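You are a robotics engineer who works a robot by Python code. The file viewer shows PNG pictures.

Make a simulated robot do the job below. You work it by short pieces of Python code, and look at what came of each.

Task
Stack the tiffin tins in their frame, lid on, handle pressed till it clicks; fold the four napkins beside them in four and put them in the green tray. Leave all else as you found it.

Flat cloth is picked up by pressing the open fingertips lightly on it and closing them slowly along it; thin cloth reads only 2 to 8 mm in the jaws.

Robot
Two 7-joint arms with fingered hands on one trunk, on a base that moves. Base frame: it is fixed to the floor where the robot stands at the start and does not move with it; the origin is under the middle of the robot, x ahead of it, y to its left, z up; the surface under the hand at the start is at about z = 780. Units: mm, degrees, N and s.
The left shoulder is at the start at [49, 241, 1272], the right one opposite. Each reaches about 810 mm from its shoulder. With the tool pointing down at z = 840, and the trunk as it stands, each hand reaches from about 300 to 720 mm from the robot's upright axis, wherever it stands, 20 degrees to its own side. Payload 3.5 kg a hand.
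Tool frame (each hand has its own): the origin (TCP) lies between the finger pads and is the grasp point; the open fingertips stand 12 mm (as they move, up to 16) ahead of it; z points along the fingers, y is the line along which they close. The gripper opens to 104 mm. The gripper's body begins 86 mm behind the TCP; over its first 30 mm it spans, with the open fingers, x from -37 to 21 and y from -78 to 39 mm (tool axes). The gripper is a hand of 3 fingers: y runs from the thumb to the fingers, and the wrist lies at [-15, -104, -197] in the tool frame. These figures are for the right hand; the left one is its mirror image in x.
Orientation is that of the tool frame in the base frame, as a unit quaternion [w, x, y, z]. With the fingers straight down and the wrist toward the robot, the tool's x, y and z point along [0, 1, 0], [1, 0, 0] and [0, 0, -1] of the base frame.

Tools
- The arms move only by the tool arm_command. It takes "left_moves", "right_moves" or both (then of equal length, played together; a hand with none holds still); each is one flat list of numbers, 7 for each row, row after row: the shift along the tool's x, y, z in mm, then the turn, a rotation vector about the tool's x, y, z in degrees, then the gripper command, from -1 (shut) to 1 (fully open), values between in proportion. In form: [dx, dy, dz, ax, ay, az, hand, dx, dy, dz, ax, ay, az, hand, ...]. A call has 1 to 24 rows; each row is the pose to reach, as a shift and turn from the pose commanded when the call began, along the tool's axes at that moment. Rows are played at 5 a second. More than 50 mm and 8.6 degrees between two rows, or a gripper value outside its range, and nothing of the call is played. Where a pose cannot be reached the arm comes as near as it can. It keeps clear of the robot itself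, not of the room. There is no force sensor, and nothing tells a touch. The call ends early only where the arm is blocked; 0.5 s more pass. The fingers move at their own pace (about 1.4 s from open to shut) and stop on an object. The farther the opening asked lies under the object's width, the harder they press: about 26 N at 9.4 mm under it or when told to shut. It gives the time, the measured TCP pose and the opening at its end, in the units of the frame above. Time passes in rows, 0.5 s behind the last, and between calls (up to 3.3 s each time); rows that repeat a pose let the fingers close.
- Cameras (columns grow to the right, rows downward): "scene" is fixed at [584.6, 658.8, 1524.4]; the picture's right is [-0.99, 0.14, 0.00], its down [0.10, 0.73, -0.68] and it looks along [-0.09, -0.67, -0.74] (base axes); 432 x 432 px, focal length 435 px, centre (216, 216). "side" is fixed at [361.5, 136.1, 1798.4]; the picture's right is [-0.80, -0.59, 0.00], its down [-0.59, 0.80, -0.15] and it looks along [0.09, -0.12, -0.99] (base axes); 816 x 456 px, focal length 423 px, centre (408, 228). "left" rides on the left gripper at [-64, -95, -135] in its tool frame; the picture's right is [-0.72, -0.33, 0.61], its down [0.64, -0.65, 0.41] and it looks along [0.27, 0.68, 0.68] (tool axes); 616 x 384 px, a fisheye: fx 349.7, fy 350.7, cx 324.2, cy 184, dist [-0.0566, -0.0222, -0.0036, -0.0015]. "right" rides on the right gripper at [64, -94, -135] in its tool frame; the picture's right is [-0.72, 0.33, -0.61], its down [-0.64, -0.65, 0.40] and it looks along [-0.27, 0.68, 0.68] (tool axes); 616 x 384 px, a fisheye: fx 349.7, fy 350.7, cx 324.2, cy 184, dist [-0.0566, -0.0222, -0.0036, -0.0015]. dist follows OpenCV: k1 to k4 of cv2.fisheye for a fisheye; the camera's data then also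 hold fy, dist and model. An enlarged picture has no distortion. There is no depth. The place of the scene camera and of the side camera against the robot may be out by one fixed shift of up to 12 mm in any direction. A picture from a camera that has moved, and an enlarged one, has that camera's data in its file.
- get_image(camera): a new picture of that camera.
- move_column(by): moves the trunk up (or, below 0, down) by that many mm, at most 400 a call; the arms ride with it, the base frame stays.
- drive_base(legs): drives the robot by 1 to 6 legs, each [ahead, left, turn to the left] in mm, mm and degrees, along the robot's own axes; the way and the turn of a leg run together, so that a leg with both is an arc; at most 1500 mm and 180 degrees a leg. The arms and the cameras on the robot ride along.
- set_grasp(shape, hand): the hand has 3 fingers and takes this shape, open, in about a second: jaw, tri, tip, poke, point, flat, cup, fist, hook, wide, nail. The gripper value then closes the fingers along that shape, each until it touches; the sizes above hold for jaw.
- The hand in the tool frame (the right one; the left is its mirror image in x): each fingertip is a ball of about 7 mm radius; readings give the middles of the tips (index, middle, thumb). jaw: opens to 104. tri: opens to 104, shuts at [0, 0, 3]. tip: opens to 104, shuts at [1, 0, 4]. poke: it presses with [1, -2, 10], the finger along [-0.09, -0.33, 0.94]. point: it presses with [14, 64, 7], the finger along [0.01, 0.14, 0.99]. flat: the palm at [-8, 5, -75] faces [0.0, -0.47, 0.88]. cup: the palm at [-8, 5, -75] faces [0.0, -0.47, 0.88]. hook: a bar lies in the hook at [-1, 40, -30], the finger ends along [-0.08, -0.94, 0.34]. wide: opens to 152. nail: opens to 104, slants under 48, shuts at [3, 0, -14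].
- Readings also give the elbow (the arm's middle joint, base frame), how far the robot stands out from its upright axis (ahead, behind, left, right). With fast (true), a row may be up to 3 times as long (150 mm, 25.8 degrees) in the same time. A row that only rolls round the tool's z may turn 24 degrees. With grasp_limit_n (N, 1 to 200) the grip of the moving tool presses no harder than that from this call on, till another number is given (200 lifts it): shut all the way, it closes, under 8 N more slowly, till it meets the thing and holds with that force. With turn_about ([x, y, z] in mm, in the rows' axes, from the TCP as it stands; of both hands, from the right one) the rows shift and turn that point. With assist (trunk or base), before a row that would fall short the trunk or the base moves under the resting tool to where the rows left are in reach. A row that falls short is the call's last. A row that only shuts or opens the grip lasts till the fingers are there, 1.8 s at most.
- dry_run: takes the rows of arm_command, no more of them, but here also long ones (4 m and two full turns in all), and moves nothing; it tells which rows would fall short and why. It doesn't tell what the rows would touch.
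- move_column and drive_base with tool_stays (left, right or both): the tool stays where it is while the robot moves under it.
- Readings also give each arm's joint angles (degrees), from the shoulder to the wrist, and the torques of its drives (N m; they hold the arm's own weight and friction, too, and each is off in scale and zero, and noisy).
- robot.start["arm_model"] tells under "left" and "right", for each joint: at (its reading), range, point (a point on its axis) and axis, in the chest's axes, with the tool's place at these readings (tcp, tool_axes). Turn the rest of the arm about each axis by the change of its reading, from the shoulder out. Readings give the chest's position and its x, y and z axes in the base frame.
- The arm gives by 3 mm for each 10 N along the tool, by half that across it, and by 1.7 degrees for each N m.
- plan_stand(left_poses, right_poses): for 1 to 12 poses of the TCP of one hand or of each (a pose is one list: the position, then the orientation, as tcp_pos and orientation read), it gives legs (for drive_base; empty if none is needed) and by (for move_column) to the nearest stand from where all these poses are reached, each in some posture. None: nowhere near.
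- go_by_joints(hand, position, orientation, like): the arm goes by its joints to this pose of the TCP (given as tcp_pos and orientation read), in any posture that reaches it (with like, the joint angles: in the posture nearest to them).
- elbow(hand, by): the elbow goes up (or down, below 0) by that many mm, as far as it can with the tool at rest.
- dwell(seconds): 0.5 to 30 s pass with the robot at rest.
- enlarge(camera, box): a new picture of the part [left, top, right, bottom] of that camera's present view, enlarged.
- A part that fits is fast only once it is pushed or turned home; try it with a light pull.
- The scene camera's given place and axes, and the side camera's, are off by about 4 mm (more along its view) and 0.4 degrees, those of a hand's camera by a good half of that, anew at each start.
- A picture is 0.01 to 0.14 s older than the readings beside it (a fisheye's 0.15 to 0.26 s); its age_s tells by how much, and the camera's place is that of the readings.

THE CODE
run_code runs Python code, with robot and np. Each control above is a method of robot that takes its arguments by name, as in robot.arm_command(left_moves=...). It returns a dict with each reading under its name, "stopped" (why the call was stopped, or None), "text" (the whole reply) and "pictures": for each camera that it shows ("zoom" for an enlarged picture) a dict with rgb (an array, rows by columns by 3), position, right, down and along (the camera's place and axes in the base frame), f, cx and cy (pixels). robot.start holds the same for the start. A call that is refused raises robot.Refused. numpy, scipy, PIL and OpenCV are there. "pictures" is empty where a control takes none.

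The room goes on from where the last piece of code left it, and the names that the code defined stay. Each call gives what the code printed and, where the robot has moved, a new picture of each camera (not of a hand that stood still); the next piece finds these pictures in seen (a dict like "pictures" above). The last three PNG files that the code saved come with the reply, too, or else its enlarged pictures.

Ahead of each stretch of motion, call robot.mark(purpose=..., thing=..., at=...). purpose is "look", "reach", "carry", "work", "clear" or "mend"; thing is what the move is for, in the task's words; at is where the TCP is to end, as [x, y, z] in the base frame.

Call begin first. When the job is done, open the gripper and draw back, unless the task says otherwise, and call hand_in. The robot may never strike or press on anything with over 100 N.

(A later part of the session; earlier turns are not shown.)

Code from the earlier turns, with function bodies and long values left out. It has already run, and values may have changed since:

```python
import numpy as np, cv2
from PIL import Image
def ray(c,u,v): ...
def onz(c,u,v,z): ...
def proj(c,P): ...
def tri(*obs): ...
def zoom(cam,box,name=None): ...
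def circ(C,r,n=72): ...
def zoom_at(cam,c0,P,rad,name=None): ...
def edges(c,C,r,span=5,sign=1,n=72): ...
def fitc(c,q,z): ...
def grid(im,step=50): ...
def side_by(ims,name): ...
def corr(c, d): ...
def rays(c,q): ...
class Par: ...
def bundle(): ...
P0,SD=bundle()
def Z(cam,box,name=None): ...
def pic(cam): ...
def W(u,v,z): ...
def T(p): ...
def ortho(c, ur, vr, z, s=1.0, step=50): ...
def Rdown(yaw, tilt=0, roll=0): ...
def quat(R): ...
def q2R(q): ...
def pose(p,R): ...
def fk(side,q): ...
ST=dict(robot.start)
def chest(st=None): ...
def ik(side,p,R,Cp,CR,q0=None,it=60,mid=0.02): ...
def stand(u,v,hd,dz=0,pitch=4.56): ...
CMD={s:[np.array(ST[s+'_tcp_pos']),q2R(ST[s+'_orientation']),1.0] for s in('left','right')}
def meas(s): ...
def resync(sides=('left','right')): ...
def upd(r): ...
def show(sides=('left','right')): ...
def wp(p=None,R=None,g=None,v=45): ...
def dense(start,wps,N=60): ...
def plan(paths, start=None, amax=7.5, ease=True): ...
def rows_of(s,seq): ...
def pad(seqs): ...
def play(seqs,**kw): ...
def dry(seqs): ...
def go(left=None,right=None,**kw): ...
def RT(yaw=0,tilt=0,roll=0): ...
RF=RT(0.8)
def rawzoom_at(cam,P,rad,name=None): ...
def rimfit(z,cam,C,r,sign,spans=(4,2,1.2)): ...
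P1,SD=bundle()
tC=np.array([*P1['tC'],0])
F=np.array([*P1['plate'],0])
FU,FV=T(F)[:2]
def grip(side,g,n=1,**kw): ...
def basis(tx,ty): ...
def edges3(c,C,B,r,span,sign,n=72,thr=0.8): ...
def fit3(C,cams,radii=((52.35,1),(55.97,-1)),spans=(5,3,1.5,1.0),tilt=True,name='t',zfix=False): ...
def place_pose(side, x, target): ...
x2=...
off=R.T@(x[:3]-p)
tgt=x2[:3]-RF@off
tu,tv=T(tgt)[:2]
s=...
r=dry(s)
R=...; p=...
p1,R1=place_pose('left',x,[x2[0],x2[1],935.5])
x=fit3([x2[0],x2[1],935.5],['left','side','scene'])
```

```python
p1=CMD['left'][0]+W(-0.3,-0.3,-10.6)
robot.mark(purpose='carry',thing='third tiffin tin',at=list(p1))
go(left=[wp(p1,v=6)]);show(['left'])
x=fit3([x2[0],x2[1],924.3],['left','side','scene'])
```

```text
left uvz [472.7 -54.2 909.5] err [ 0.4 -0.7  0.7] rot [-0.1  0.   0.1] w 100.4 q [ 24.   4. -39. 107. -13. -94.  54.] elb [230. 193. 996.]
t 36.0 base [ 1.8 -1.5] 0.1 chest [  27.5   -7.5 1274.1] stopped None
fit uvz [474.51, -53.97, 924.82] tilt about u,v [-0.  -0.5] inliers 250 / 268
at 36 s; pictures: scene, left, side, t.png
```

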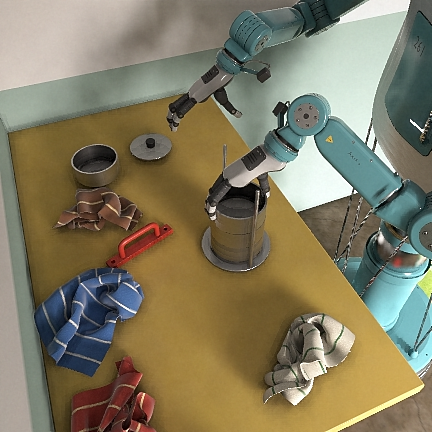

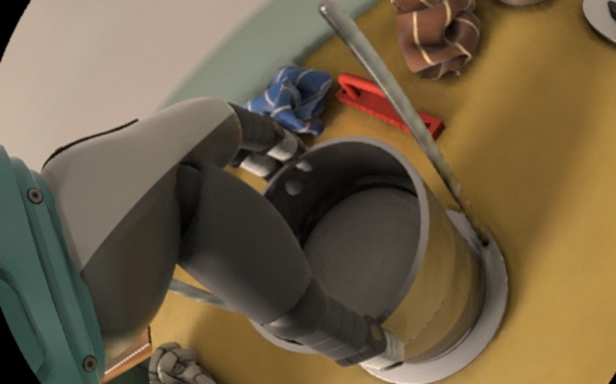

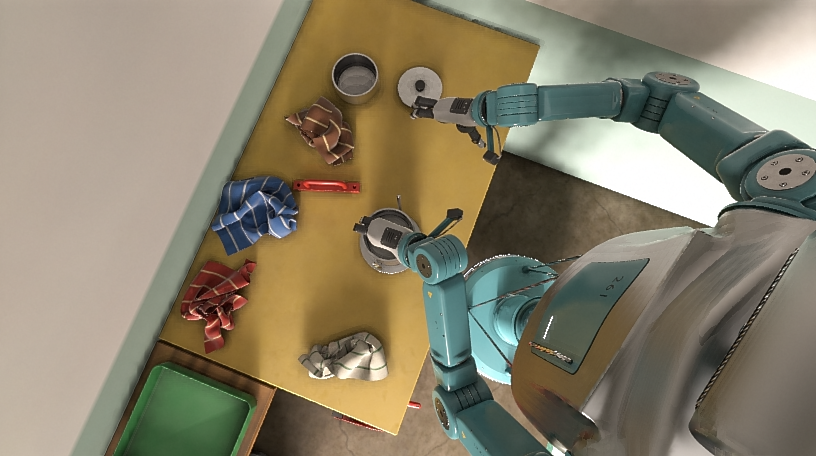

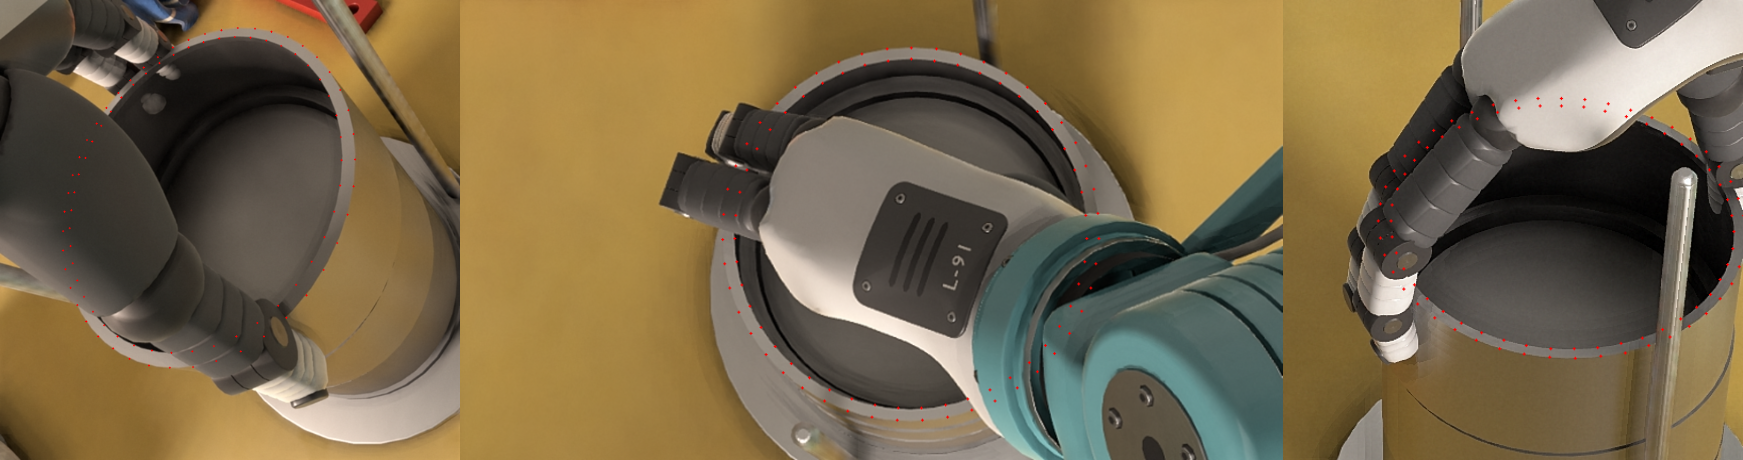

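```python
s=plan({'left':[wp(W(FU,FV,941),RF,g=0.9,v=22),wp(W(378,FV+3,948)),wp(W(360,10,946)),wp(W(385,120,940),RT(-5)),wp([370,320,935],RT(-15))]},start={'left':[CMD['left'][0],CMD['left'][1],0.9]})
r=dry(s)
if 'every row' in r['text']:
    robot.mark(purpose='clear',thing='third tiffin tin',at=[370,320,935])
    grip('left',0.9);play(s);show()
    x3=fit3(F+[0,0,924.2],['side','scene'],name='t1')
print(ST['stands out'])
H1,H2=P1['hole1'],P1['hole2'];HC=(H1+H2)/2;hy=np.degrees(np.arctan2(*(H2-H1)[[1,0]]));print(T(HC),hy)
tests=[('right','tC',[*P0['tC'],814],RT(-8)),('right','lid',[*P0['lid'],800],RT(-8)),('right','F4',W(365,-100,980),RF),('right','Fhi',F+[0,0,1020],RF),('right','Fhi2',F+[0,0,1062],RF),('left','Fhi',F+[0,0,1062],RF),('left','Fhi t',F+[0,0,1062],RT(0.8,20)),('left','hand',[*HC[:2],828],Rdown(hy-90)),('left','hand t',[*HC[:2],828],Rdown(hy-90,20))]
for s in [(80,-135,15,0),(80,-135,15,-60),(80,-135,0,0),(60,-135,0,0),(60,-135,0,-60)]:
    print(s)
    for side,n,p,R in tests:
        q,e,mg,pts=ik(side,p,R,*stand(*s));print('  ',side,n,round(e,1),round(mg),q.round(0),T(pts[3]).round(0),T(pts[5]).round(0))
```

```text
11 rows: left hand would fall short: row 8 (row 8: joint 4 at its end (1 is at the shoulder); short by 12.0 mm and 1.0 degrees; another posture of the arm reaches the last pose; with assist the robot looks for a place from which the rows are in reach)
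left fingertips at the last pose, as now bent (base frame): [[433.0, 314.0, 935.0], [431.0, 331.0, 931.0], [310.0, 319.0, 934.0]]
[600.0, 240.0, 310.0, 480.0]
[ 670.  -122.9  794.1] 34.00847968625499
(80, -135, 15, 0)
   right tC 0.0 36 [ 40.  13. -21.  57.   9. -53.  22.] [ 321. -435. 1046.] [ 596. -400. 1011.]
   right lid 0.0 46 [  7.  25. -11.  98.  10. -61.  25.] [ 168. -497.  998.] [ 443. -443.  997.]
   right F4 0.0 3 [  79.    0. -102.  128.   40. -112.  123.] [ 417. -349. 1187.] [ 261. -117. 1177.]
   right Fhi 0.0 3 [  64.   -3.  -76.  106.   23. -112.   83.] [ 390. -334. 1127.] [ 371.  -69. 1217.]
   right Fhi2 0.0 5 [  79.   -2.  -80.  107.   40. -110.   93.] [ 419. -338. 1197.] [ 371.  -69. 1259.]
   left Fhi 0.0 5 [  74.   29.  -73.  134.   42. -110.   88.] [ 391.  229. 1181.] [ 370.  -39. 1259.]
   left Fhi t 0.0 1 [  16.   -1.  -41.  143.  -30. -104.   23.] [208.  81. 981.] [ 309.  -40. 1212.]
   left hand 5.4 9 [ 66.  -8. -53.  11.  83. -50. -73.] [ 396.   41. 1144.] [ 643.  -19. 1027.]
   left hand t 2.0 9 [ 60.  -3. -42.  11. 103. -51. -98.] [ 389.   71. 1119.] [628.  38. 979.]
(80, -135, 15, -60)
   right tC 0.0 39 [ 41.  16. -21.  69.  12. -65.  23.] [ 322. -451.  992.] [ 596. -400. 1011.]
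   right lid 0.0 36 [  9.  28. -10. 108.  13. -72.  25.] [ 176. -511.  945.] [ 443. -443.  997.]
   right F4 0.0 6 [  94.   -2.  -98.  131.   57. -109.  129.] [ 428. -339. 1208.] [ 261. -117. 1177.]
   right Fhi 0.0 5 [  84.   -2.  -81.  107.   45. -110.   96.] [ 424. -338. 1161.] [ 371.  -69. 1217.]
   right Fhi2 0.0 6 [  93.   -2.  -80.  106.   54. -109.   98.] [ 428. -339. 1208.] [ 371.  -69. 1259.]
   left Fhi 0.0 6 [  89.   30.  -74.  133.   58. -109.   93.] [ 404.  231. 1194.] [ 370.  -39. 1259.]
   left Fhi t 2.7 0 [  91.   28.  -87.  144.   35. -115.  103.] [ 410.  219. 1196.] [ 312.  -43. 1213.]
   left hand 0.0 22 [ 61.  -1. -41.  38.  62. -63. -55.] [ 392.   81. 1064.] [ 651.  -19. 1025.]
   left hand t 0.0 25 [ 50.   2. -23.  45.  71. -60. -72.] [ 361.  103. 1018.] [631.  39. 978.]
(80, -135, 0, 0)
   right tC 8.8 9 [ 65.  -7. -60.  11.  38. -30.  21.] [ 335. -390. 1137.] [ 585. -399. 1012.]
   right lid 0.0 36 [ 23.  13. -24.  83.   9. -59.  17.] [ 164. -466. 1000.] [ 443. -443.  997.]
   right F4 0.0 0 [  58.   -7.  -91.  120.   19. -115.   89.] [ 309. -380. 1095.] [ 261. -117. 1177.]
   right Fhi 0.0 5 [  59.  -18.  -75.   93.   16. -105.   69.] [ 317. -325. 1116.] [ 371.  -69. 1217.]
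   right Fhi2 0.0 5 [  71.  -18.  -76.   94.   29. -107.   76.] [ 344. -333. 1168.] [ 371.  -69. 1259.]
   left Fhi 11.2 0 [  84.   47.  -82.  144.   52. -109.  105.] [ 459.  219. 1234.] [ 383.  -49. 1262.]
   left Fhi t 40.0 0 [  16.    2.  -39.  144.  -44. -115.   26.] [269.  57. 981.] [ 333.  -91. 1210.]
   left hand 0.0 40 [ 42.  17. -28.  59.  56. -62. -49.] [ 401.  104. 1056.] [ 651.  -19. 1025.]
   left hand t 0.0 41 [ 33.  18. -18.  59.  77. -54. -71.] [ 370.  124. 1032.] [631.  39. 978.]
(60, -135, 0, 0)
   right tC 24.1 9 [ 64.  -7. -53.  11.  31. -28.  21.] [ 315. -390. 1138.] [ 566. -398. 1014.]
   right lid 0.0 35 [ 27.  12. -26.  77.  10. -58.  17.] [ 164. -465. 1007.] [ 443. -443.  997.]
   right F4 0.0 0 [  47.   -7.  -82.  117.    7. -115.   73.] [ 255. -369. 1055.] [ 261. -117. 1177.]
   right Fhi 0.0 5 [  62.  -18.  -75.   89.   19. -102.   69.] [ 305. -327. 1128.] [ 371.  -69. 1217.]
   right Fhi2 0.0 4 [  69.  -19.  -73.   90.   26. -105.   71.] [ 321. -327. 1161.] [ 371.  -69. 1259.]
   left Fhi 0.0 0 [  72.   48.  -70.  144.   45. -112.   96.] [ 426.  228. 1196.] [ 370.  -39. 1259.]
   left Fhi t 30.3 0 [  19.    7.  -36.  144.  -35. -115.   30.] [271.  79. 987.] [ 331.  -76. 1212.]
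   left hand 0.0 35 [ 46.  12. -22.  50.  53. -64. -56.] [ 392.   79. 1066.] [ 651.  -19. 1025.]
   left hand t 0.0 38 [ 38.  15. -15.  51.  77. -56. -77.] [ 368.  107. 1044.] [631.  39. 978.]
(60, -135, 0, -60)
   right tC 4.3 9 [ 71.  -8. -59.  11.  41. -37.  18.] [ 328. -390. 1108.] [ 591. -400. 1011.]
   right lid 0.0 40 [ 31.  17. -30.  88.  14. -68.  22.] [ 170. -494.  961.] [ 443. -443.  997.]
   right F4 0.0 5 [  80.   -9.  -90.  119.   42. -110.  102.] [ 338. -383. 1140.] [ 261. -117. 1177.]
   right Fhi 0.0 4 [  74.  -19.  -74.   90.   31. -105.   73.] [ 329. -330. 1123.] [ 371.  -69. 1217.]
   right Fhi2 0.0 4 [  84.  -19.  -73.   89.   41. -105.   77.] [ 340. -333. 1171.] [ 371.  -69. 1259.]
   left Fhi 0.0 1 [  91.   49.  -73.  143.   62. -111.  101.] [ 437.  227. 1205.] [ 370.  -39. 1259.]
   left Fhi t 34.7 0 [ 105.   37.  -97.  144.   51. -115.  116.] [ 456.  173. 1256.] [ 338.  -79. 1225.]
   left hand 0.0 37 [ 46.  14. -19.  62.  50. -73. -48.] [ 393.   90. 1008.] [ 651.  -19. 1025.]
   left hand t 0.0 42 [ 37.  19. -15.  65.  72. -61. -63.] [364. 124. 983.] [631.  39. 978.]
at 36 s; pictures: scene, side
```

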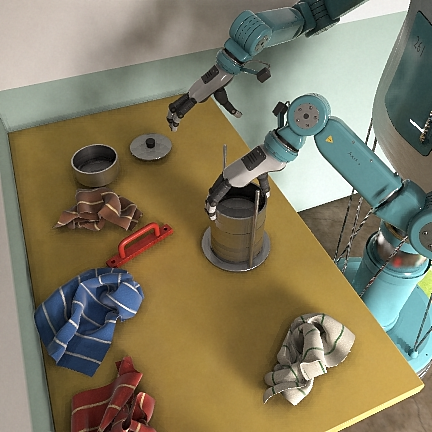

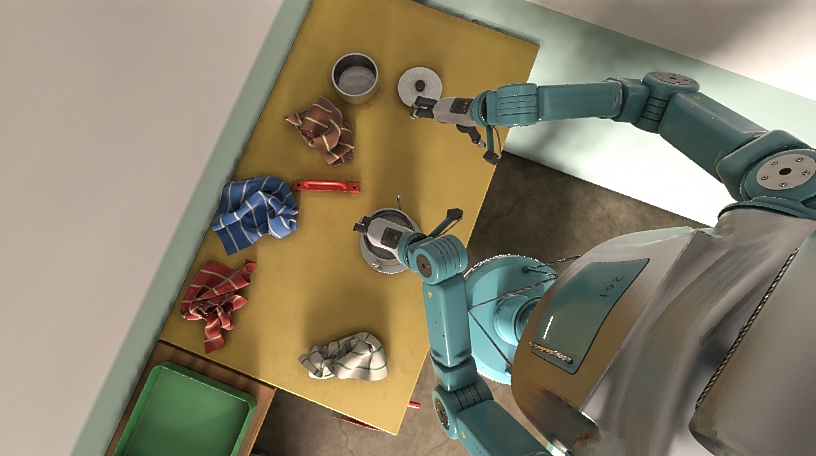

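```python
s=plan({'left':[wp(W(FU,FV,939),RF,g=0.9,v=22),wp(W(380,FV+3,942)),wp(W(366,5,932)),wp(W(420,110,922),RT(-5)),wp([450,330,915],RT(-20))]},start={'left':[CMD['left'][0],CMD['left'][1],0.9]})
print(np.array([T(k[0]) for k in s['left']]))
r=dry(s)
for sd_ in [(85,-135,8,-50),(85,-135,8,90),(70,-135,10,-60),(70,-135,10,90)]:
    print(sd_)
    for side,n,p,R in tests:
        q,e,mg,pts=ik(side,p,R,*stand(*sd_));print('  ',side,n,round(e,1),round(mg),q.round(0),T(pts[3]).round(0),T(pts[5]).round(0))
```

```text
[[474.1 -53.4 921.2]
 [469.1 -52.5 940. ]
 [426.5 -51.7 941.5]
 [383.9 -50.3 942. ]
 [367.7 -14.8 935.2]
 [369.5  27.  929.4]
 [387.9  65.1 925.7]
 [412.4  99.8 922.8]
 [438.9 133.1 920.1]
 [469.2 162.8 917.7]
 [502.9 188.9 915.8]
 [520.8 200.5 915. ]]
12 rows: every row is in reach
left fingertips at the last pose, as now bent (base frame): [[512.0, 319.0, 915.0], [512.0, 336.0, 911.0], [390.0, 334.0, 914.0]]
(85, -135, 8, -50)
   right tC 0.0 35 [ 49.  12. -35.  57.  16. -58.  26.] [ 322. -453. 1026.] [ 596. -400. 1011.]
   right lid 0.0 43 [ 16.  22. -17. 101.  12. -70.  22.] [ 172. -496.  951.] [ 443. -443.  997.]
   right F4 0.0 6 [  89.   -6.  -97.  127.   50. -109.  121.] [ 403. -357. 1188.] [ 261. -117. 1177.]
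   right Fhi 0.0 5 [  77.  -10.  -78.  102.   36. -110.   87.] [ 391. -338. 1140.] [ 371.  -69. 1217.]
   right Fhi2 0.0 7 [  88.   -9.  -78.  102.   47. -108.   91.] [ 402. -340. 1193.] [ 371.  -69. 1259.]
   left Fhi 0.0 3 [  91.   38.  -77.  141.   60. -110.  101.] [ 436.  229. 1212.] [ 370.  -39. 1259.]
   left Fhi t 24.9 0 [ 102.   28.  -97.  144.   46. -115.  117.] [ 453.  180. 1256.] [ 329.  -69. 1220.]
   left hand 0.0 30 [ 49.   7. -29.  56.  52. -69. -49.] [ 395.   94. 1027.] [ 651.  -19. 1025.]
   left hand t 0.0 34 [ 40.  11. -21.  60.  71. -60. -66.] [364. 121. 997.] [631.  39. 978.]
(85, -135, 8, 90)
   right tC 20.7 9 [ 53.  -2. -17.  11.   0. -21.  18.] [ 347. -390. 1183.] [ 573. -399. 1018.]
   right lid 0.0 38 [ 15.  15. -19.  72.   6. -43.  20.] [ 176. -460. 1079.] [ 443. -443.  997.]
   right F4 0.0 18 [  3.  -5. -64. 116. -33. -95.  45.] [ 115. -327. 1064.] [ 261. -117. 1177.]
   right Fhi 0.0 10 [ 33. -13. -65.  95. -11. -99.  56.] [ 263. -307. 1115.] [ 371.  -69. 1217.]
   right Fhi2 0.0 9 [  45.  -12.  -70.   99.    1. -106.   64.] [ 308. -318. 1147.] [ 371.  -69. 1259.]
   left Fhi 0.0 3 [  17.   14.  -36.  137.   -8. -112.   42.] [ 257.  141. 1078.] [ 370.  -39. 1259.]
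   left Fhi t 0.0 3 [ -1.  13. -40. 141. -35. -87.  40.] [ 165.  149. 1064.] [ 309.  -40. 1212.]
   left hand 16.3 9 [ 56.  -1. -49.  11.  86. -41. -81.] [ 405.   37. 1191.] [ 629.  -18. 1032.]
   left hand t 19.5 9 [  52.    4.  -56.   11.  129.  -43. -111.] [ 394.   64. 1169.] [608.  34. 991.]
(70, -135, 10, -60)
   right tC 0.0 35 [ 50.  12. -32.  56.  15. -59.  24.] [ 321. -448. 1020.] [ 596. -400. 1011.]
   right lid 0.0 43 [ 17.  23. -16. 101.  13. -72.  23.] [ 173. -499.  945.] [ 443. -443.  997.]
   right F4 0.0 6 [  90.   -3.  -95.  127.   52. -109.  119.] [ 398. -361. 1184.] [ 261. -117. 1177.]
   right Fhi 0.0 5 [  78.   -8.  -76.  101.   37. -110.   85.] [ 386. -336. 1133.] [ 371.  -69. 1217.]
   right Fhi2 0.0 6 [  88.   -8.  -76.  100.   47. -109.   89.] [ 396. -338. 1186.] [ 371.  -69. 1259.]
   left Fhi 0.0 6 [  90.   36.  -74.  136.   59. -109.   95.] [ 413.  230. 1197.] [ 370.  -39. 1259.]
   left Fhi t 11.3 0 [  95.   31.  -89.  144.   39. -115.  107.] [ 423.  208. 1214.] [ 319.  -52. 1216.]
   left hand 0.0 27 [ 56.   4. -33.  46.  56. -67. -52.] [ 392.   85. 1044.] [ 651.  -19. 1025.]
   left hand t 0.0 31 [ 46.   8. -21.  51.  71. -61. -69.] [ 362.  110. 1006.] [631.  39. 978.]
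(70, -135, 10, 90)
   right tC 25.5 9 [ 54.  -0. -24.  11.   6. -20.  21.] [ 341. -389. 1184.] [ 568. -398. 1019.]
   right lid 0.0 39 [ 16.  16. -18.  70.   7. -42.  20.] [ 176. -460. 1082.] [ 443. -443.  997.]
   right F4 0.0 18 [  5.  -5. -62. 115. -32. -95.  45.] [ 116. -328. 1064.] [ 261. -117. 1177.]
   right Fhi 0.0 13 [ 38. -10. -66.  94.  -6. -99.  60.] [ 272. -314. 1124.] [ 371.  -69. 1217.]
   right Fhi2 0.0 10 [  41.  -12.  -64.   97.   -5. -105.   58.] [ 285. -306. 1136.] [ 371.  -69. 1259.]
   left Fhi 0.0 4 [  23.   16.  -39.  132.   -3. -111.   45.] [ 260.  153. 1089.] [ 370.  -39. 1259.]
   left Fhi t 0.0 7 [  6.  15. -42. 137. -30. -88.  42.] [ 172.  156. 1066.] [ 309.  -40. 1212.]
   left hand 31.3 9 [ 57.  -3. -53.  11.  88. -39. -80.] [ 384.   39. 1193.] [ 610.  -17. 1038.]
   left hand t 33.6 9 [  53.    2.  -58.   11.  128.  -40. -110.] [ 374.   64. 1174.] [591.  31. 999.]
at 36 s; pictures: scene, side
```

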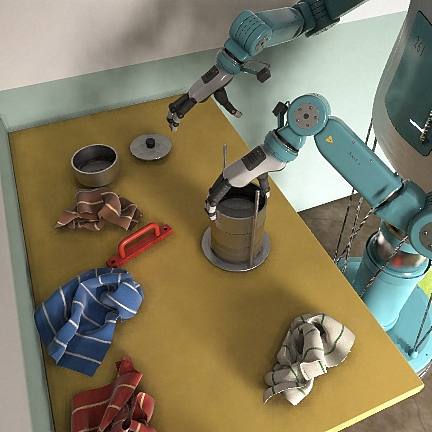

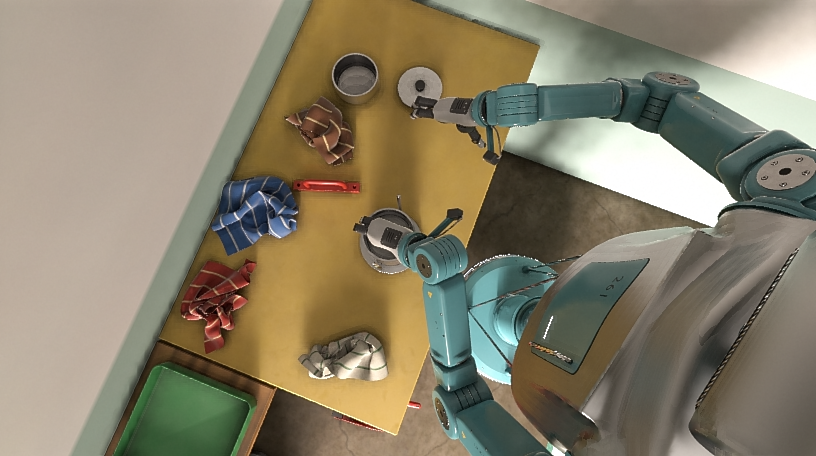

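```python
robot.mark(purpose='clear',thing='third tiffin tin',at=[450,330,915])
grip('left',0.9);play(s);show()
x3=fit3(F+[0,0,924.2],['side','scene'],name='t1')
print(ST['stands out'])
```

```text
left uvz [520.6 199.8 914.8] err [-0.2 -0.7 -0.2] rot [-0.1  0.1  0.2] w 144.4 q [  9.  48. -12. 116.  35. -68.  24.] elb [ 211.  421. 1070.]
right uvz [ 439.9 -310.   915.2] err [-0.1  0.   0.2] rot [0.1 0.1 0. ] w 144.7 q [ 36.  36. -43. 107.  26. -74.  36.] elb [  88. -439. 1065.]
t 41.2 base [ 1.8 -1.5] 0.1 chest [  27.6   -7.5 1273.8] stopped None
fit uvz [475.16, -53.94, 924.34] tilt about u,v [-0.  0.] inliers 270 / 274
[600.0, 240.0, 540.0, 480.0]
at 41 s; pictures: scene, left, side, t1.png
```

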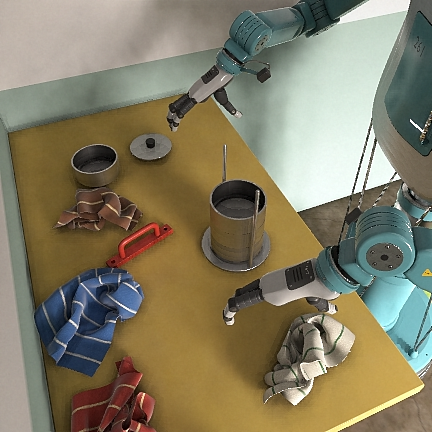

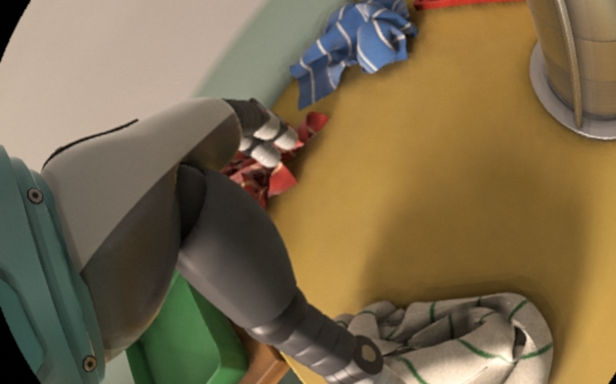

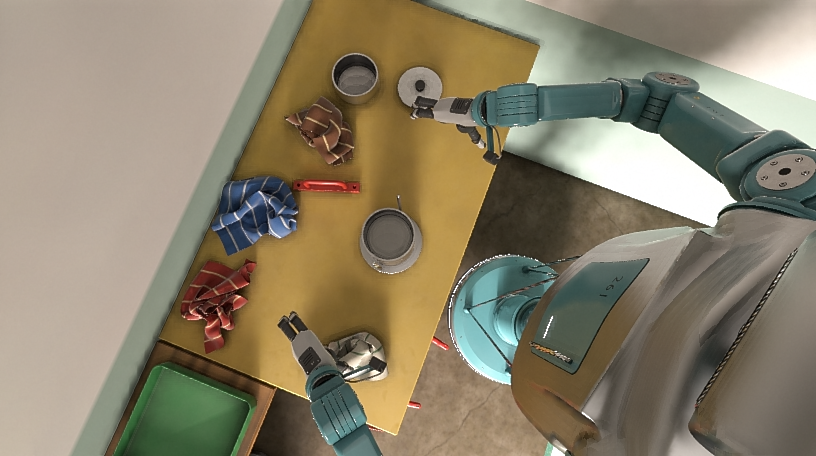

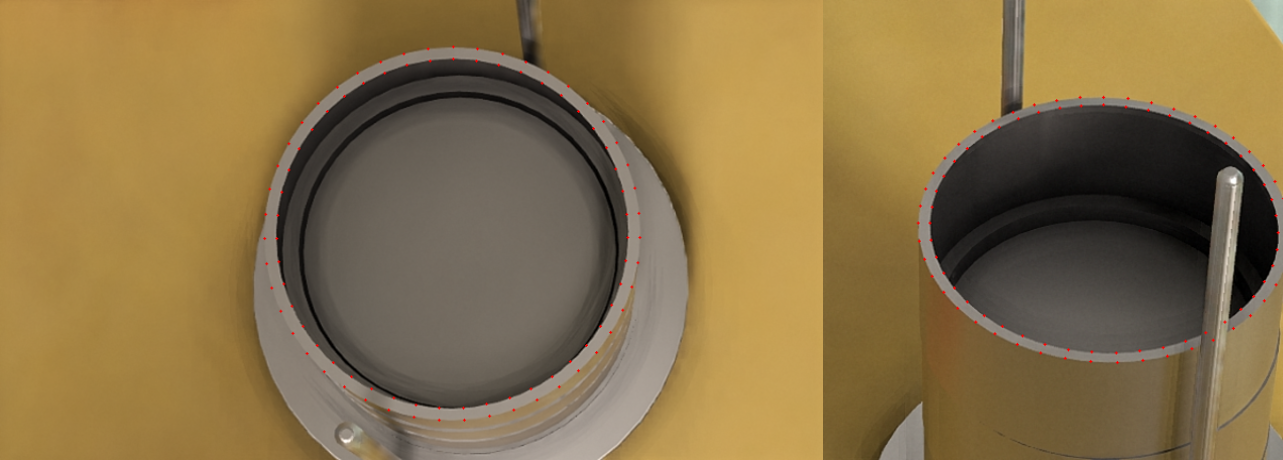

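```python
def drive_to(u,v,hd,**kw):
    x,y,h=ST['robot x, y, heading'];d=W(u,v,0)[:2]-[x,y];t=hd-h
    a=np.radians(h+t/2);k=1 if abs(t)<0.1 else np.radians(t/2)/np.sin(np.radians(t/2))
    leg=[k*(d[0]*np.cos(a)+d[1]*np.sin(a)),k*(-d[0]*np.sin(a)+d[1]*np.cos(a)),t]
    r=upd(robot.drive_base(legs=[[float(z) for z in leg]],**kw));resync()
    if r['stopped']: print(r['text'][:500])
def column(by,**kw):
    r=upd(robot.move_column(by=by,**kw));resync()
    if r['stopped']: print(r['text'][:500])
robot.mark(purpose='reach',thing='last tiffin tin',at=list(W(566,-363,915)))
drive_to(80,-135,10);column(-45);show();print(ST['stands out'],ST['chest axes'])
x=fit3(tC+[0,0,832.3],['right'],name=None,zfix=True,tilt=False);print(T(tC))
x=fit3(x3[:3],['right'],name=None,zfix=True,tilt=False);x=fit3(x3[:3],['left'],name=None,zfix=True,tilt=False)
```

```text
left uvz [555.1 152.  870.1] err [0. 0. 0.] rot [0. 0. 0.] w 144.4 q [  8.  50. -11. 118.  35. -68.  26.] elb [ 214.  322. 1029.]
right uvz [ 562.7 -364.   871.2] err [0. 0. 0.] rot [0. 0. 0.] w 144.7 q [ 30.  30. -32. 110.  22. -78.  29.] elb [ 231. -527.  990.]
t 44.1 base [  78.5 -134.7] 9.6 chest [ 115.6 -137.7 1229.1] stopped None
[600.0, 240.0, 540.0, 450.0] [[0.9793, 0.1704, -0.1093], [-0.1714, 0.9852, 0.0001], [0.1076, 0.0187, 0.994]]
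fit uvz [701.08, -397.75, 832.3] tilt about u,v [-0.  0.] inliers 84 / 84
[ 701.9 -397.7    0. ]
fit uvz [475.16, -53.94, 924.34] tilt about u,v [0. 0.] inliers 0 / 0
fit uvz [474.19, -53.34, 924.34] tilt about u,v [ 0. -0.] inliers 21 / 21
at 44 s; pictures: scene, right, left, side, 196_zoom.png, 198_zoom.png, 200_zoom.png
```

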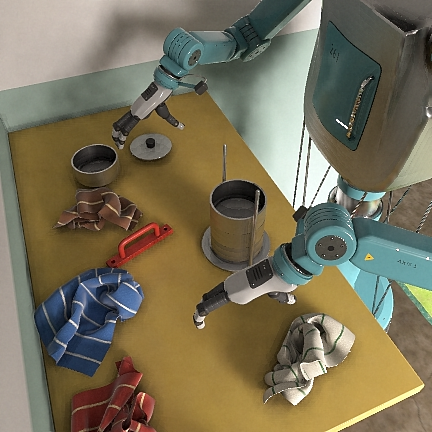

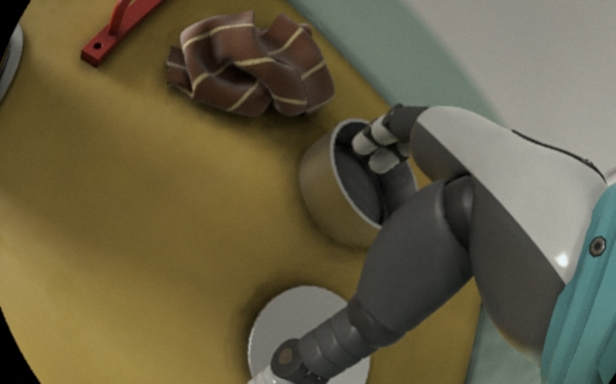

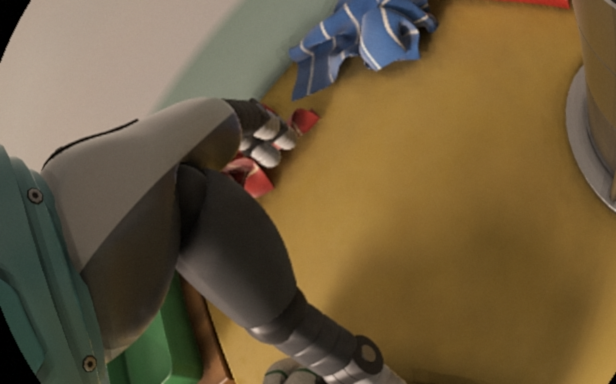

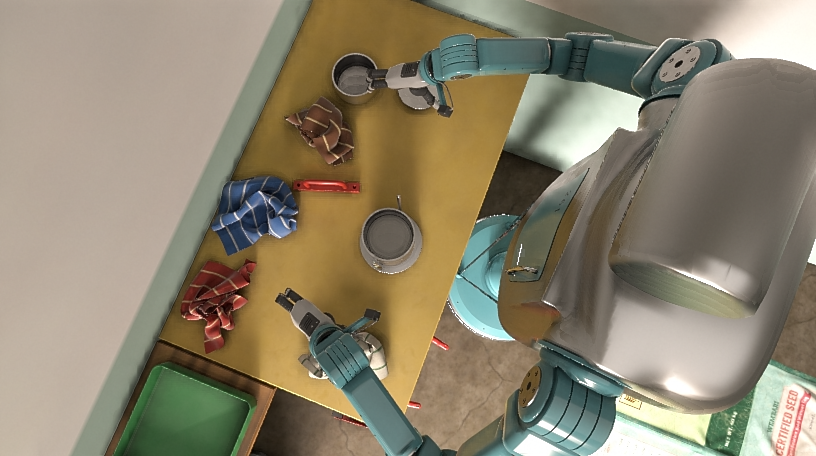

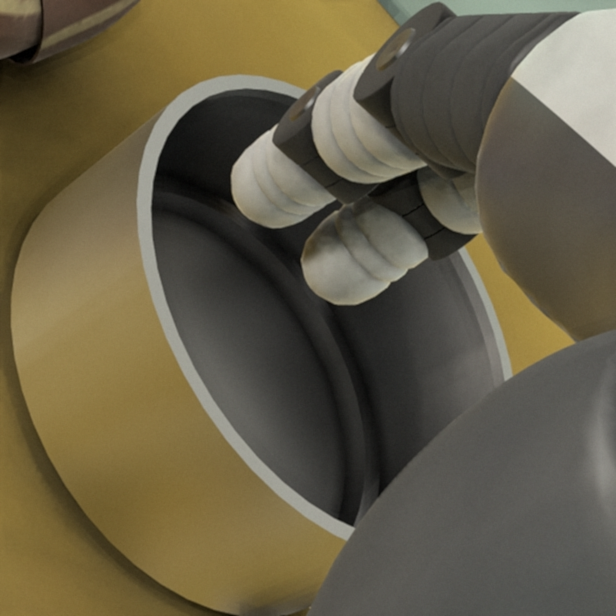

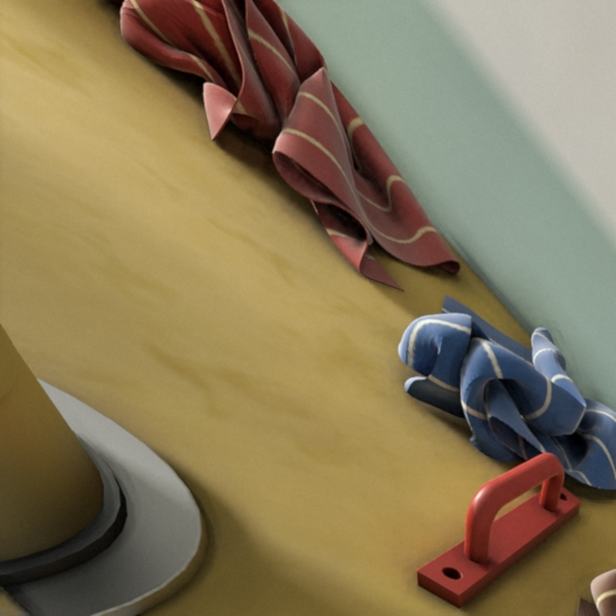

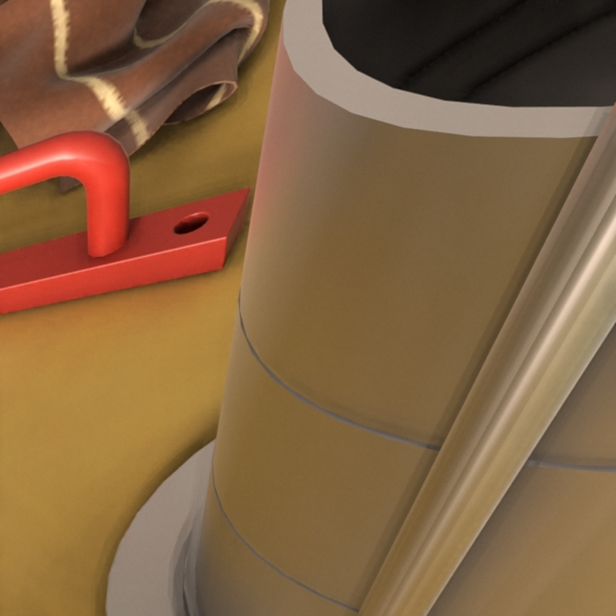

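```python
s=plan({'right':[wp(tC+[0,0,858],RT(-6),g=0.9),wp(tC+[0,0,814],v=22)]})
s2=plan({'right':[wp(tC+[0,0,850],v=25),wp(W(640,-290,945)),wp(W(588,-120,977),RF),wp(W(560,-54,976),v=35),wp(W(476,-54,969),v=25),wp(W(476,-54,950)),wp(W(476,-54,1020)),wp(W(520,-250,1000))]},start={'right':s['right'][-1]})
r=dry({'right':s['right']+s2['right']})
if 'every row' in r['text']:
    robot.mark(purpose='reach',thing='last tiffin tin',at=list(tC+[0,0,814]))
    s['right']+=[(s['right'][-1][0],s['right'][-1][1],-1.0)]*2
    play(s,grasp_limit_n=15);show(['right']);print(ST['right_fingertips'])
    x=fit3(tC+[0,0,832.3],['right','side','scene'])
```

```text
29 rows: every row is in reach
right fingertips at the last pose, as now bent (base frame): [[642.0, -77.0, 1010.0], [647.0, -93.0, 1009.0], [491.0, -125.0, 1010.0]]
right uvz [ 702.4 -397.9  813.6] err [ 0.5 -0.1 -0.4] rot [0.  0.  0.2] w 115.4 q [ 48.  14. -33.  60.  17. -58.  24.] elb [ 323. -458. 1023.]
t 47.8 base [  78.6 -134.7] 9.6 chest [ 115.8 -137.7 1229. ] stopped None
[[6.2, 62.5, -0.9], [-11.4, 59.0, 3.3], [-0.1, -61.8, -1.6]]
fit uvz [700.87, -397.45, 832.28] tilt about u,v [0.1 0.7] inliers 183 / 224
at 48 s; pictures: scene, right, side, t.png
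```

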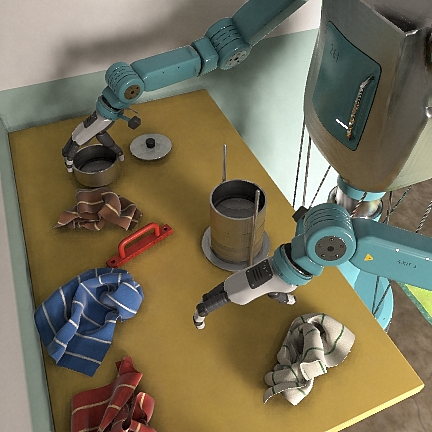

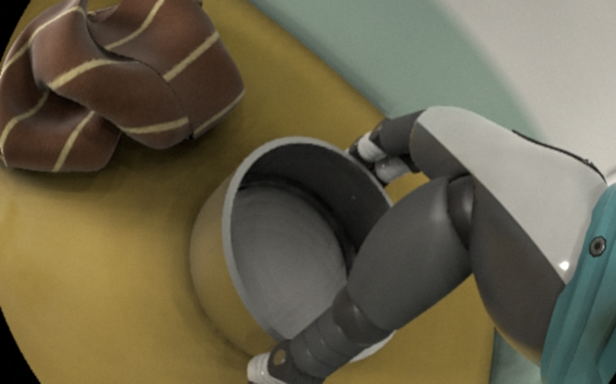

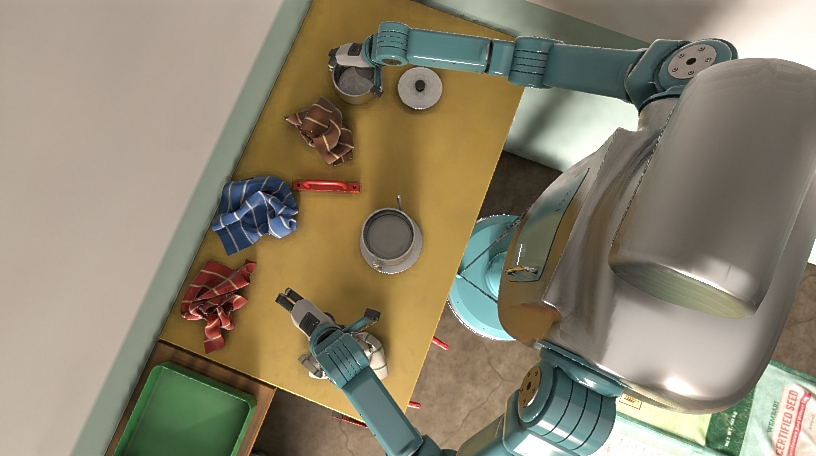

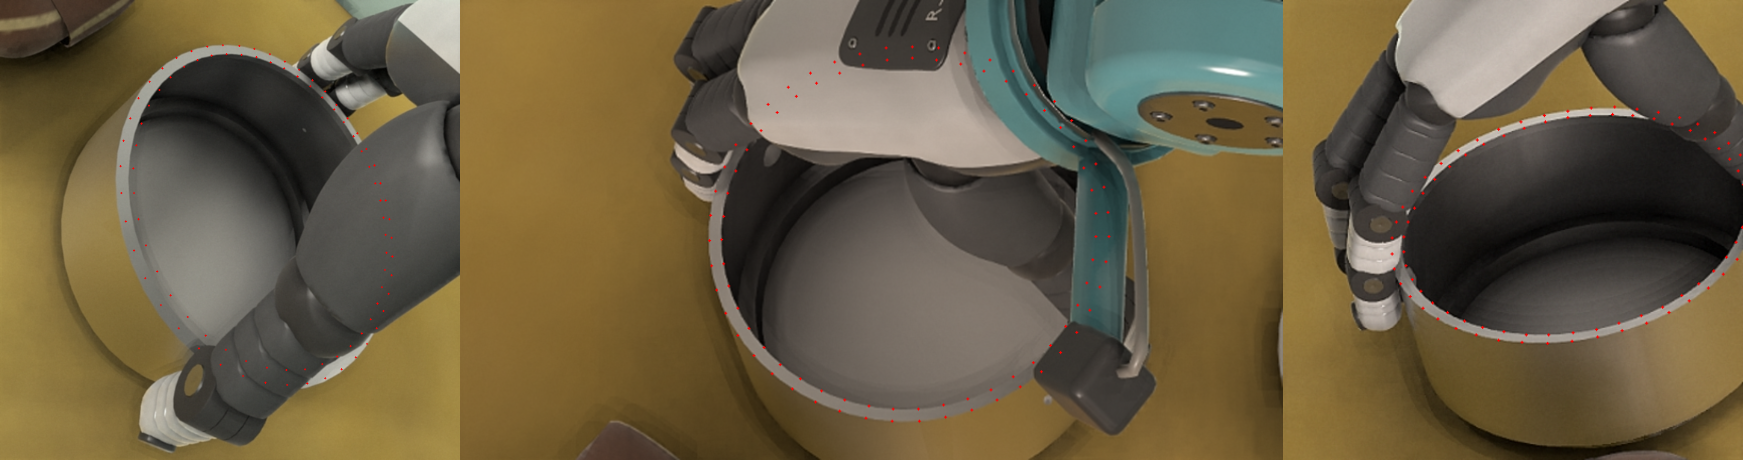

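```python
tu,tv=T(x3[:3])[:2]+[0.5,0]
s=plan({'right':[wp(tC+[0,0,852],v=18),wp(W(640,-290,945)),wp(W(588,-120,977),RF),wp(W(560,tv,976),v=35),wp(W(tu,tv,967),v=25)]})
robot.mark(purpose='carry',thing='last tiffin tin',at=list(W(tu,tv,967)))
play(s);show(['right']);print(ST['right_fingertips'])
p,R=meas('right');x=fit3(p+[0,0,17],['right','side','scene'])
```

```text
right uvz [476.1 -54.3 965.3] err [ 0.5 -0.4 -1.7] rot [ 0.2 -0.1  0. ] w 114.7 q [  75.   -6.  -85.  103.   32. -104.   91.] elb [ 395. -347. 1119.]
t 51.6 base [  78.6 -134.7] 9.6 chest [ 116.2 -137.6 1228.5] stopped None
[[6.2, 62.5, -0.9], [-10.9, 59.7, 2.7], [-0.1, -60.9, -0.4]]
fit uvz [476.98, -54.05, 983.51] tilt about u,v [0.8 0.4] inliers 171 / 218
at 52 s; pictures: scene, right, side, t.png
```

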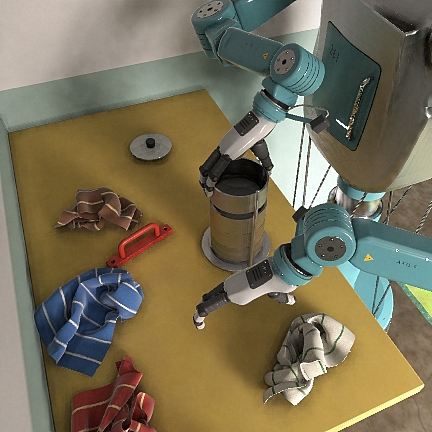

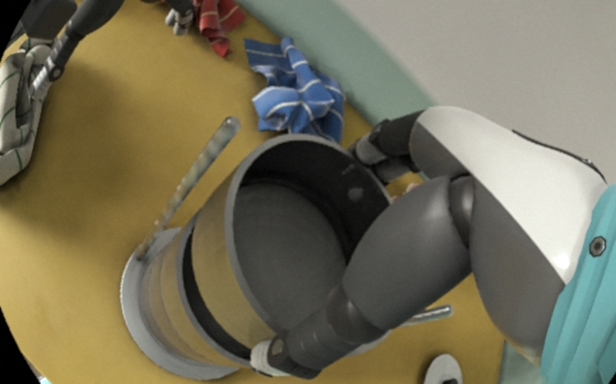

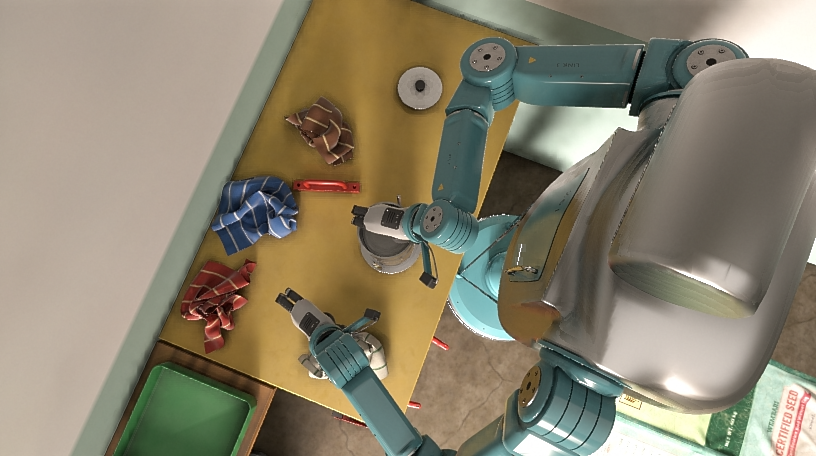

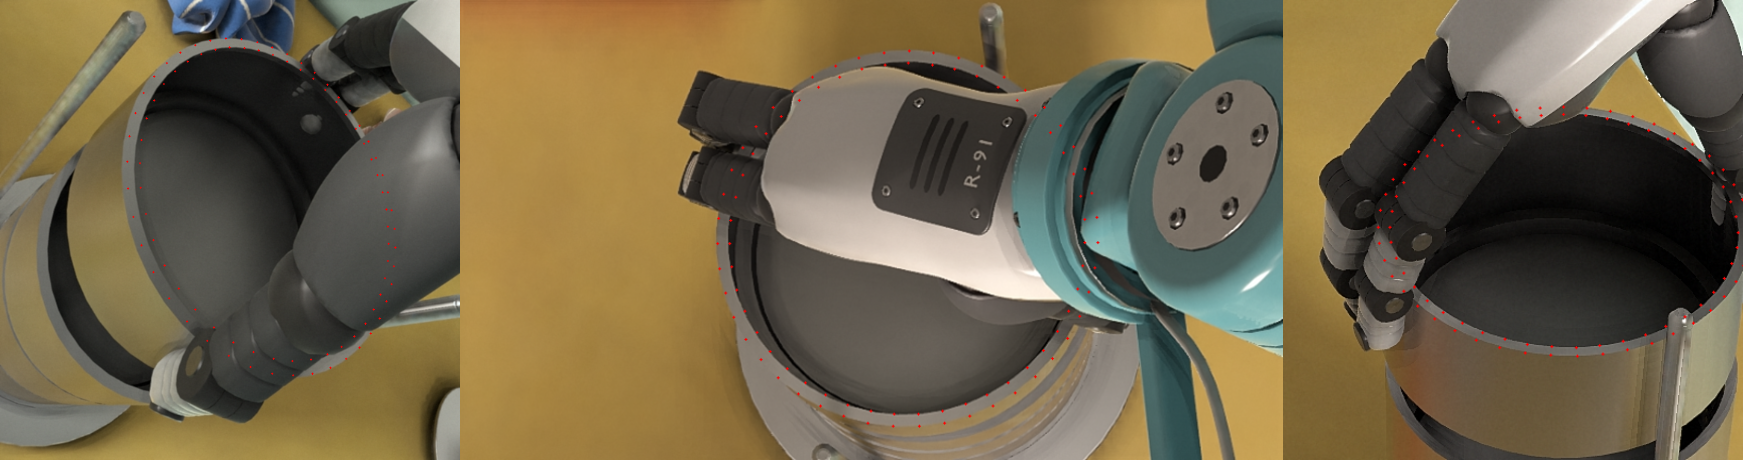

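```python
xf=fit3(x[:3],['side','scene'],name='t1')
xh=fit3(x[:3],['right'],name='t2')
xp=fit3(F+[0,0,787.8],['right'],radii=((74.71,-1),),name=None,zfix=True,tilt=False,spans=(3,1.5,1));print(FU,FV)
xp=fit3(F+[0,0,787.8],['side','scene'],radii=((74.71,-1),),name=None,zfix=True,tilt=False,spans=(3,1.5,1))
```

```text
fit uvz [477.28, -53.92, 984.31] tilt about u,v [-0.2 -0.6] inliers 155 / 180
fit uvz [475.7, -53.22, 983.7] tilt about u,v [ 0.6 -0.3] inliers 80 / 86
fit uvz [467.59, -51.97, 787.8] tilt about u,v [-0.  0.] inliers 38 / 38
474.98203739250505 -52.85982044285693
fit uvz [475.09, -52.9, 787.8] tilt about u,v [-0.  0.] inliers 72 / 79
at 52 s; pictures: t1.png, t2.png
```

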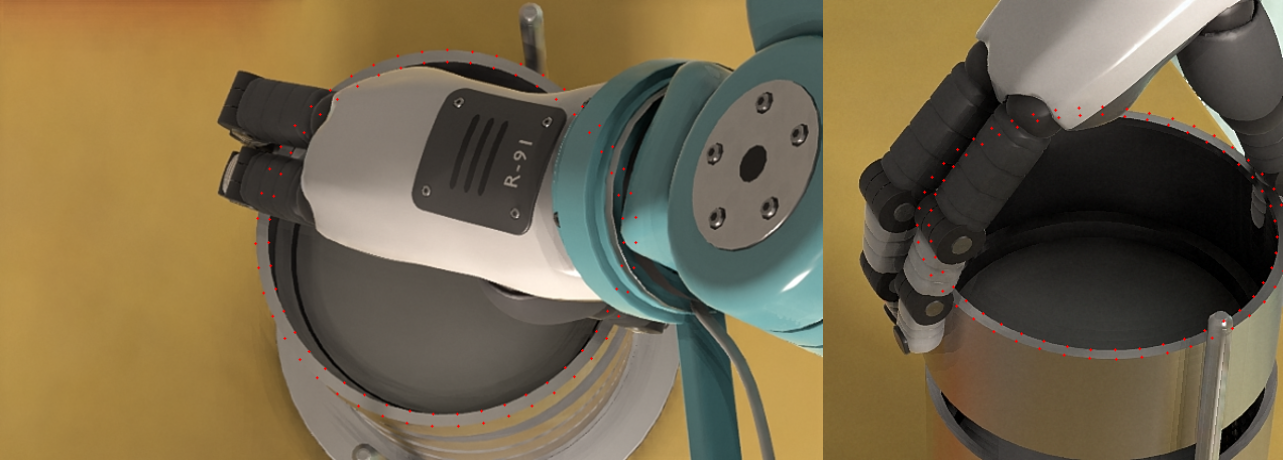

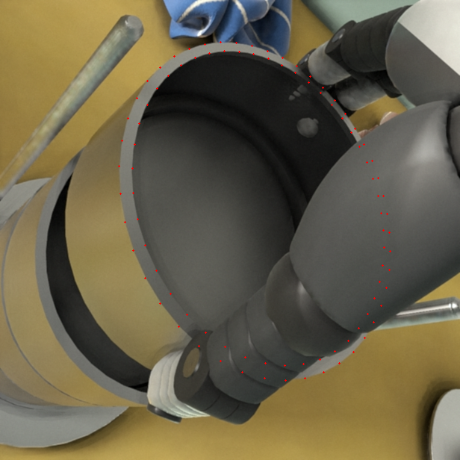

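```python
def overlay(c,pts,name,col=(255,0,0)):
    im=c['rgb'].copy()
    for p in proj(c,np.vstack(pts)):
        if abs(p).max()<5000: cv2.circle(im,tuple(int(round(k)) for k in p),1,col,-1)
    Image.fromarray(im).save(name+'.png')
c=Z('right',[105,110,290,384])
overlay(c,[circ(x3[:3],55.97),circ(x3[:3],52.35),circ(F+[0,0,787.8],74.7),P1['r1t'],P1['r2t'],P1['r2b']],'t1')
c=Z('right',[380,270,480,370])
overlay(c,[P1['r1t'],circ([*P1['lid'],791.8],55.8)],'t2')
xh3=fit3(x3[:3],['right'],name=None,zfix=True,tilt=False,spans=(3,1.5,1));print(T(x3[:3]))
```

```text
fit uvz [475.22, -54.45, 924.34] tilt about u,v [-0. -0.] inliers 8 / 11
[475.2 -53.9 924.3]
at 52 s; pictures: t1.png, t2.png
```

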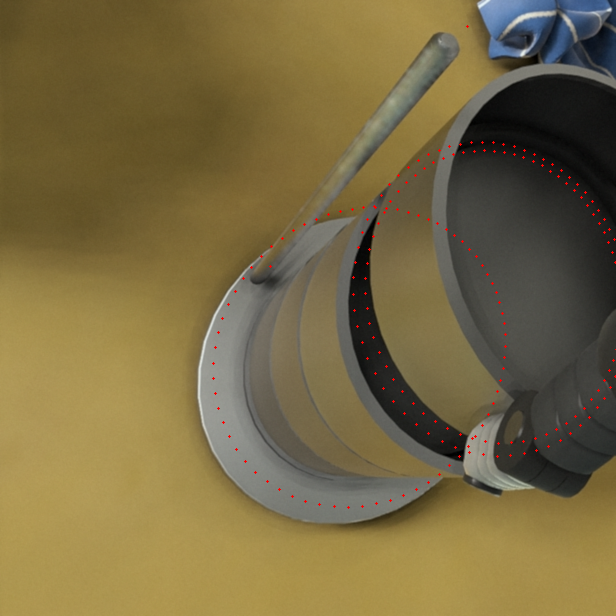

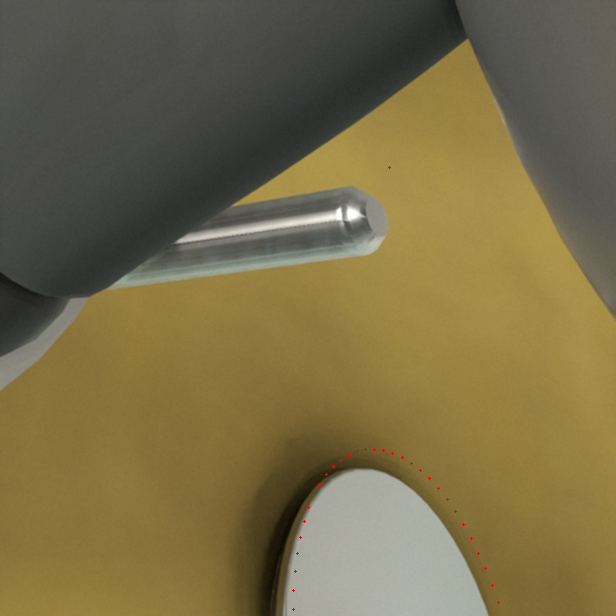

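```python
def dwell(t=0.5): return upd(robot.dwell(seconds=t))
dwell();show(['right'])
xf=fit3(x[:3],['side','scene'],name=None)
xh=fit3(x[:3],['right'],name=None)
x=fit3(xh[:3],['right','side','scene'],name=None)
c=Z('right',[105,110,290,384])
overlay(c,[circ(x3[:3],55.97),circ(x3[:3],52.35),circ(F+[0,0,787.8],74.7),P1['r1t'],P1['r2t'],P1['r2b']],'t1')
```

```text
right uvz [476.6 -54.1 965.8] err [ 0.9 -0.2 -1.2] rot [ 0.3 -0.   0. ] w 114.7 q [  75.   -6.  -85.  103.   32. -104.   91.] elb [ 395. -347. 1119.]
t 52.1 base [  78.6 -134.7] 9.6 chest [ 116.2 -137.7 1228.6] stopped None
fit uvz [477.24, -54.08, 984.12] tilt about u,v [ 0.2 -0.2] inliers 156 / 173
fit uvz [476.38, -53.07, 984.01] tilt about u,v [ 0.5 -0.1] inliers 83 / 88
fit uvz [477.1, -54.09, 984.0] tilt about u,v [0.4 0.1] inliers 179 / 221
at 52 s; pictures: scene, side, t1.png
```

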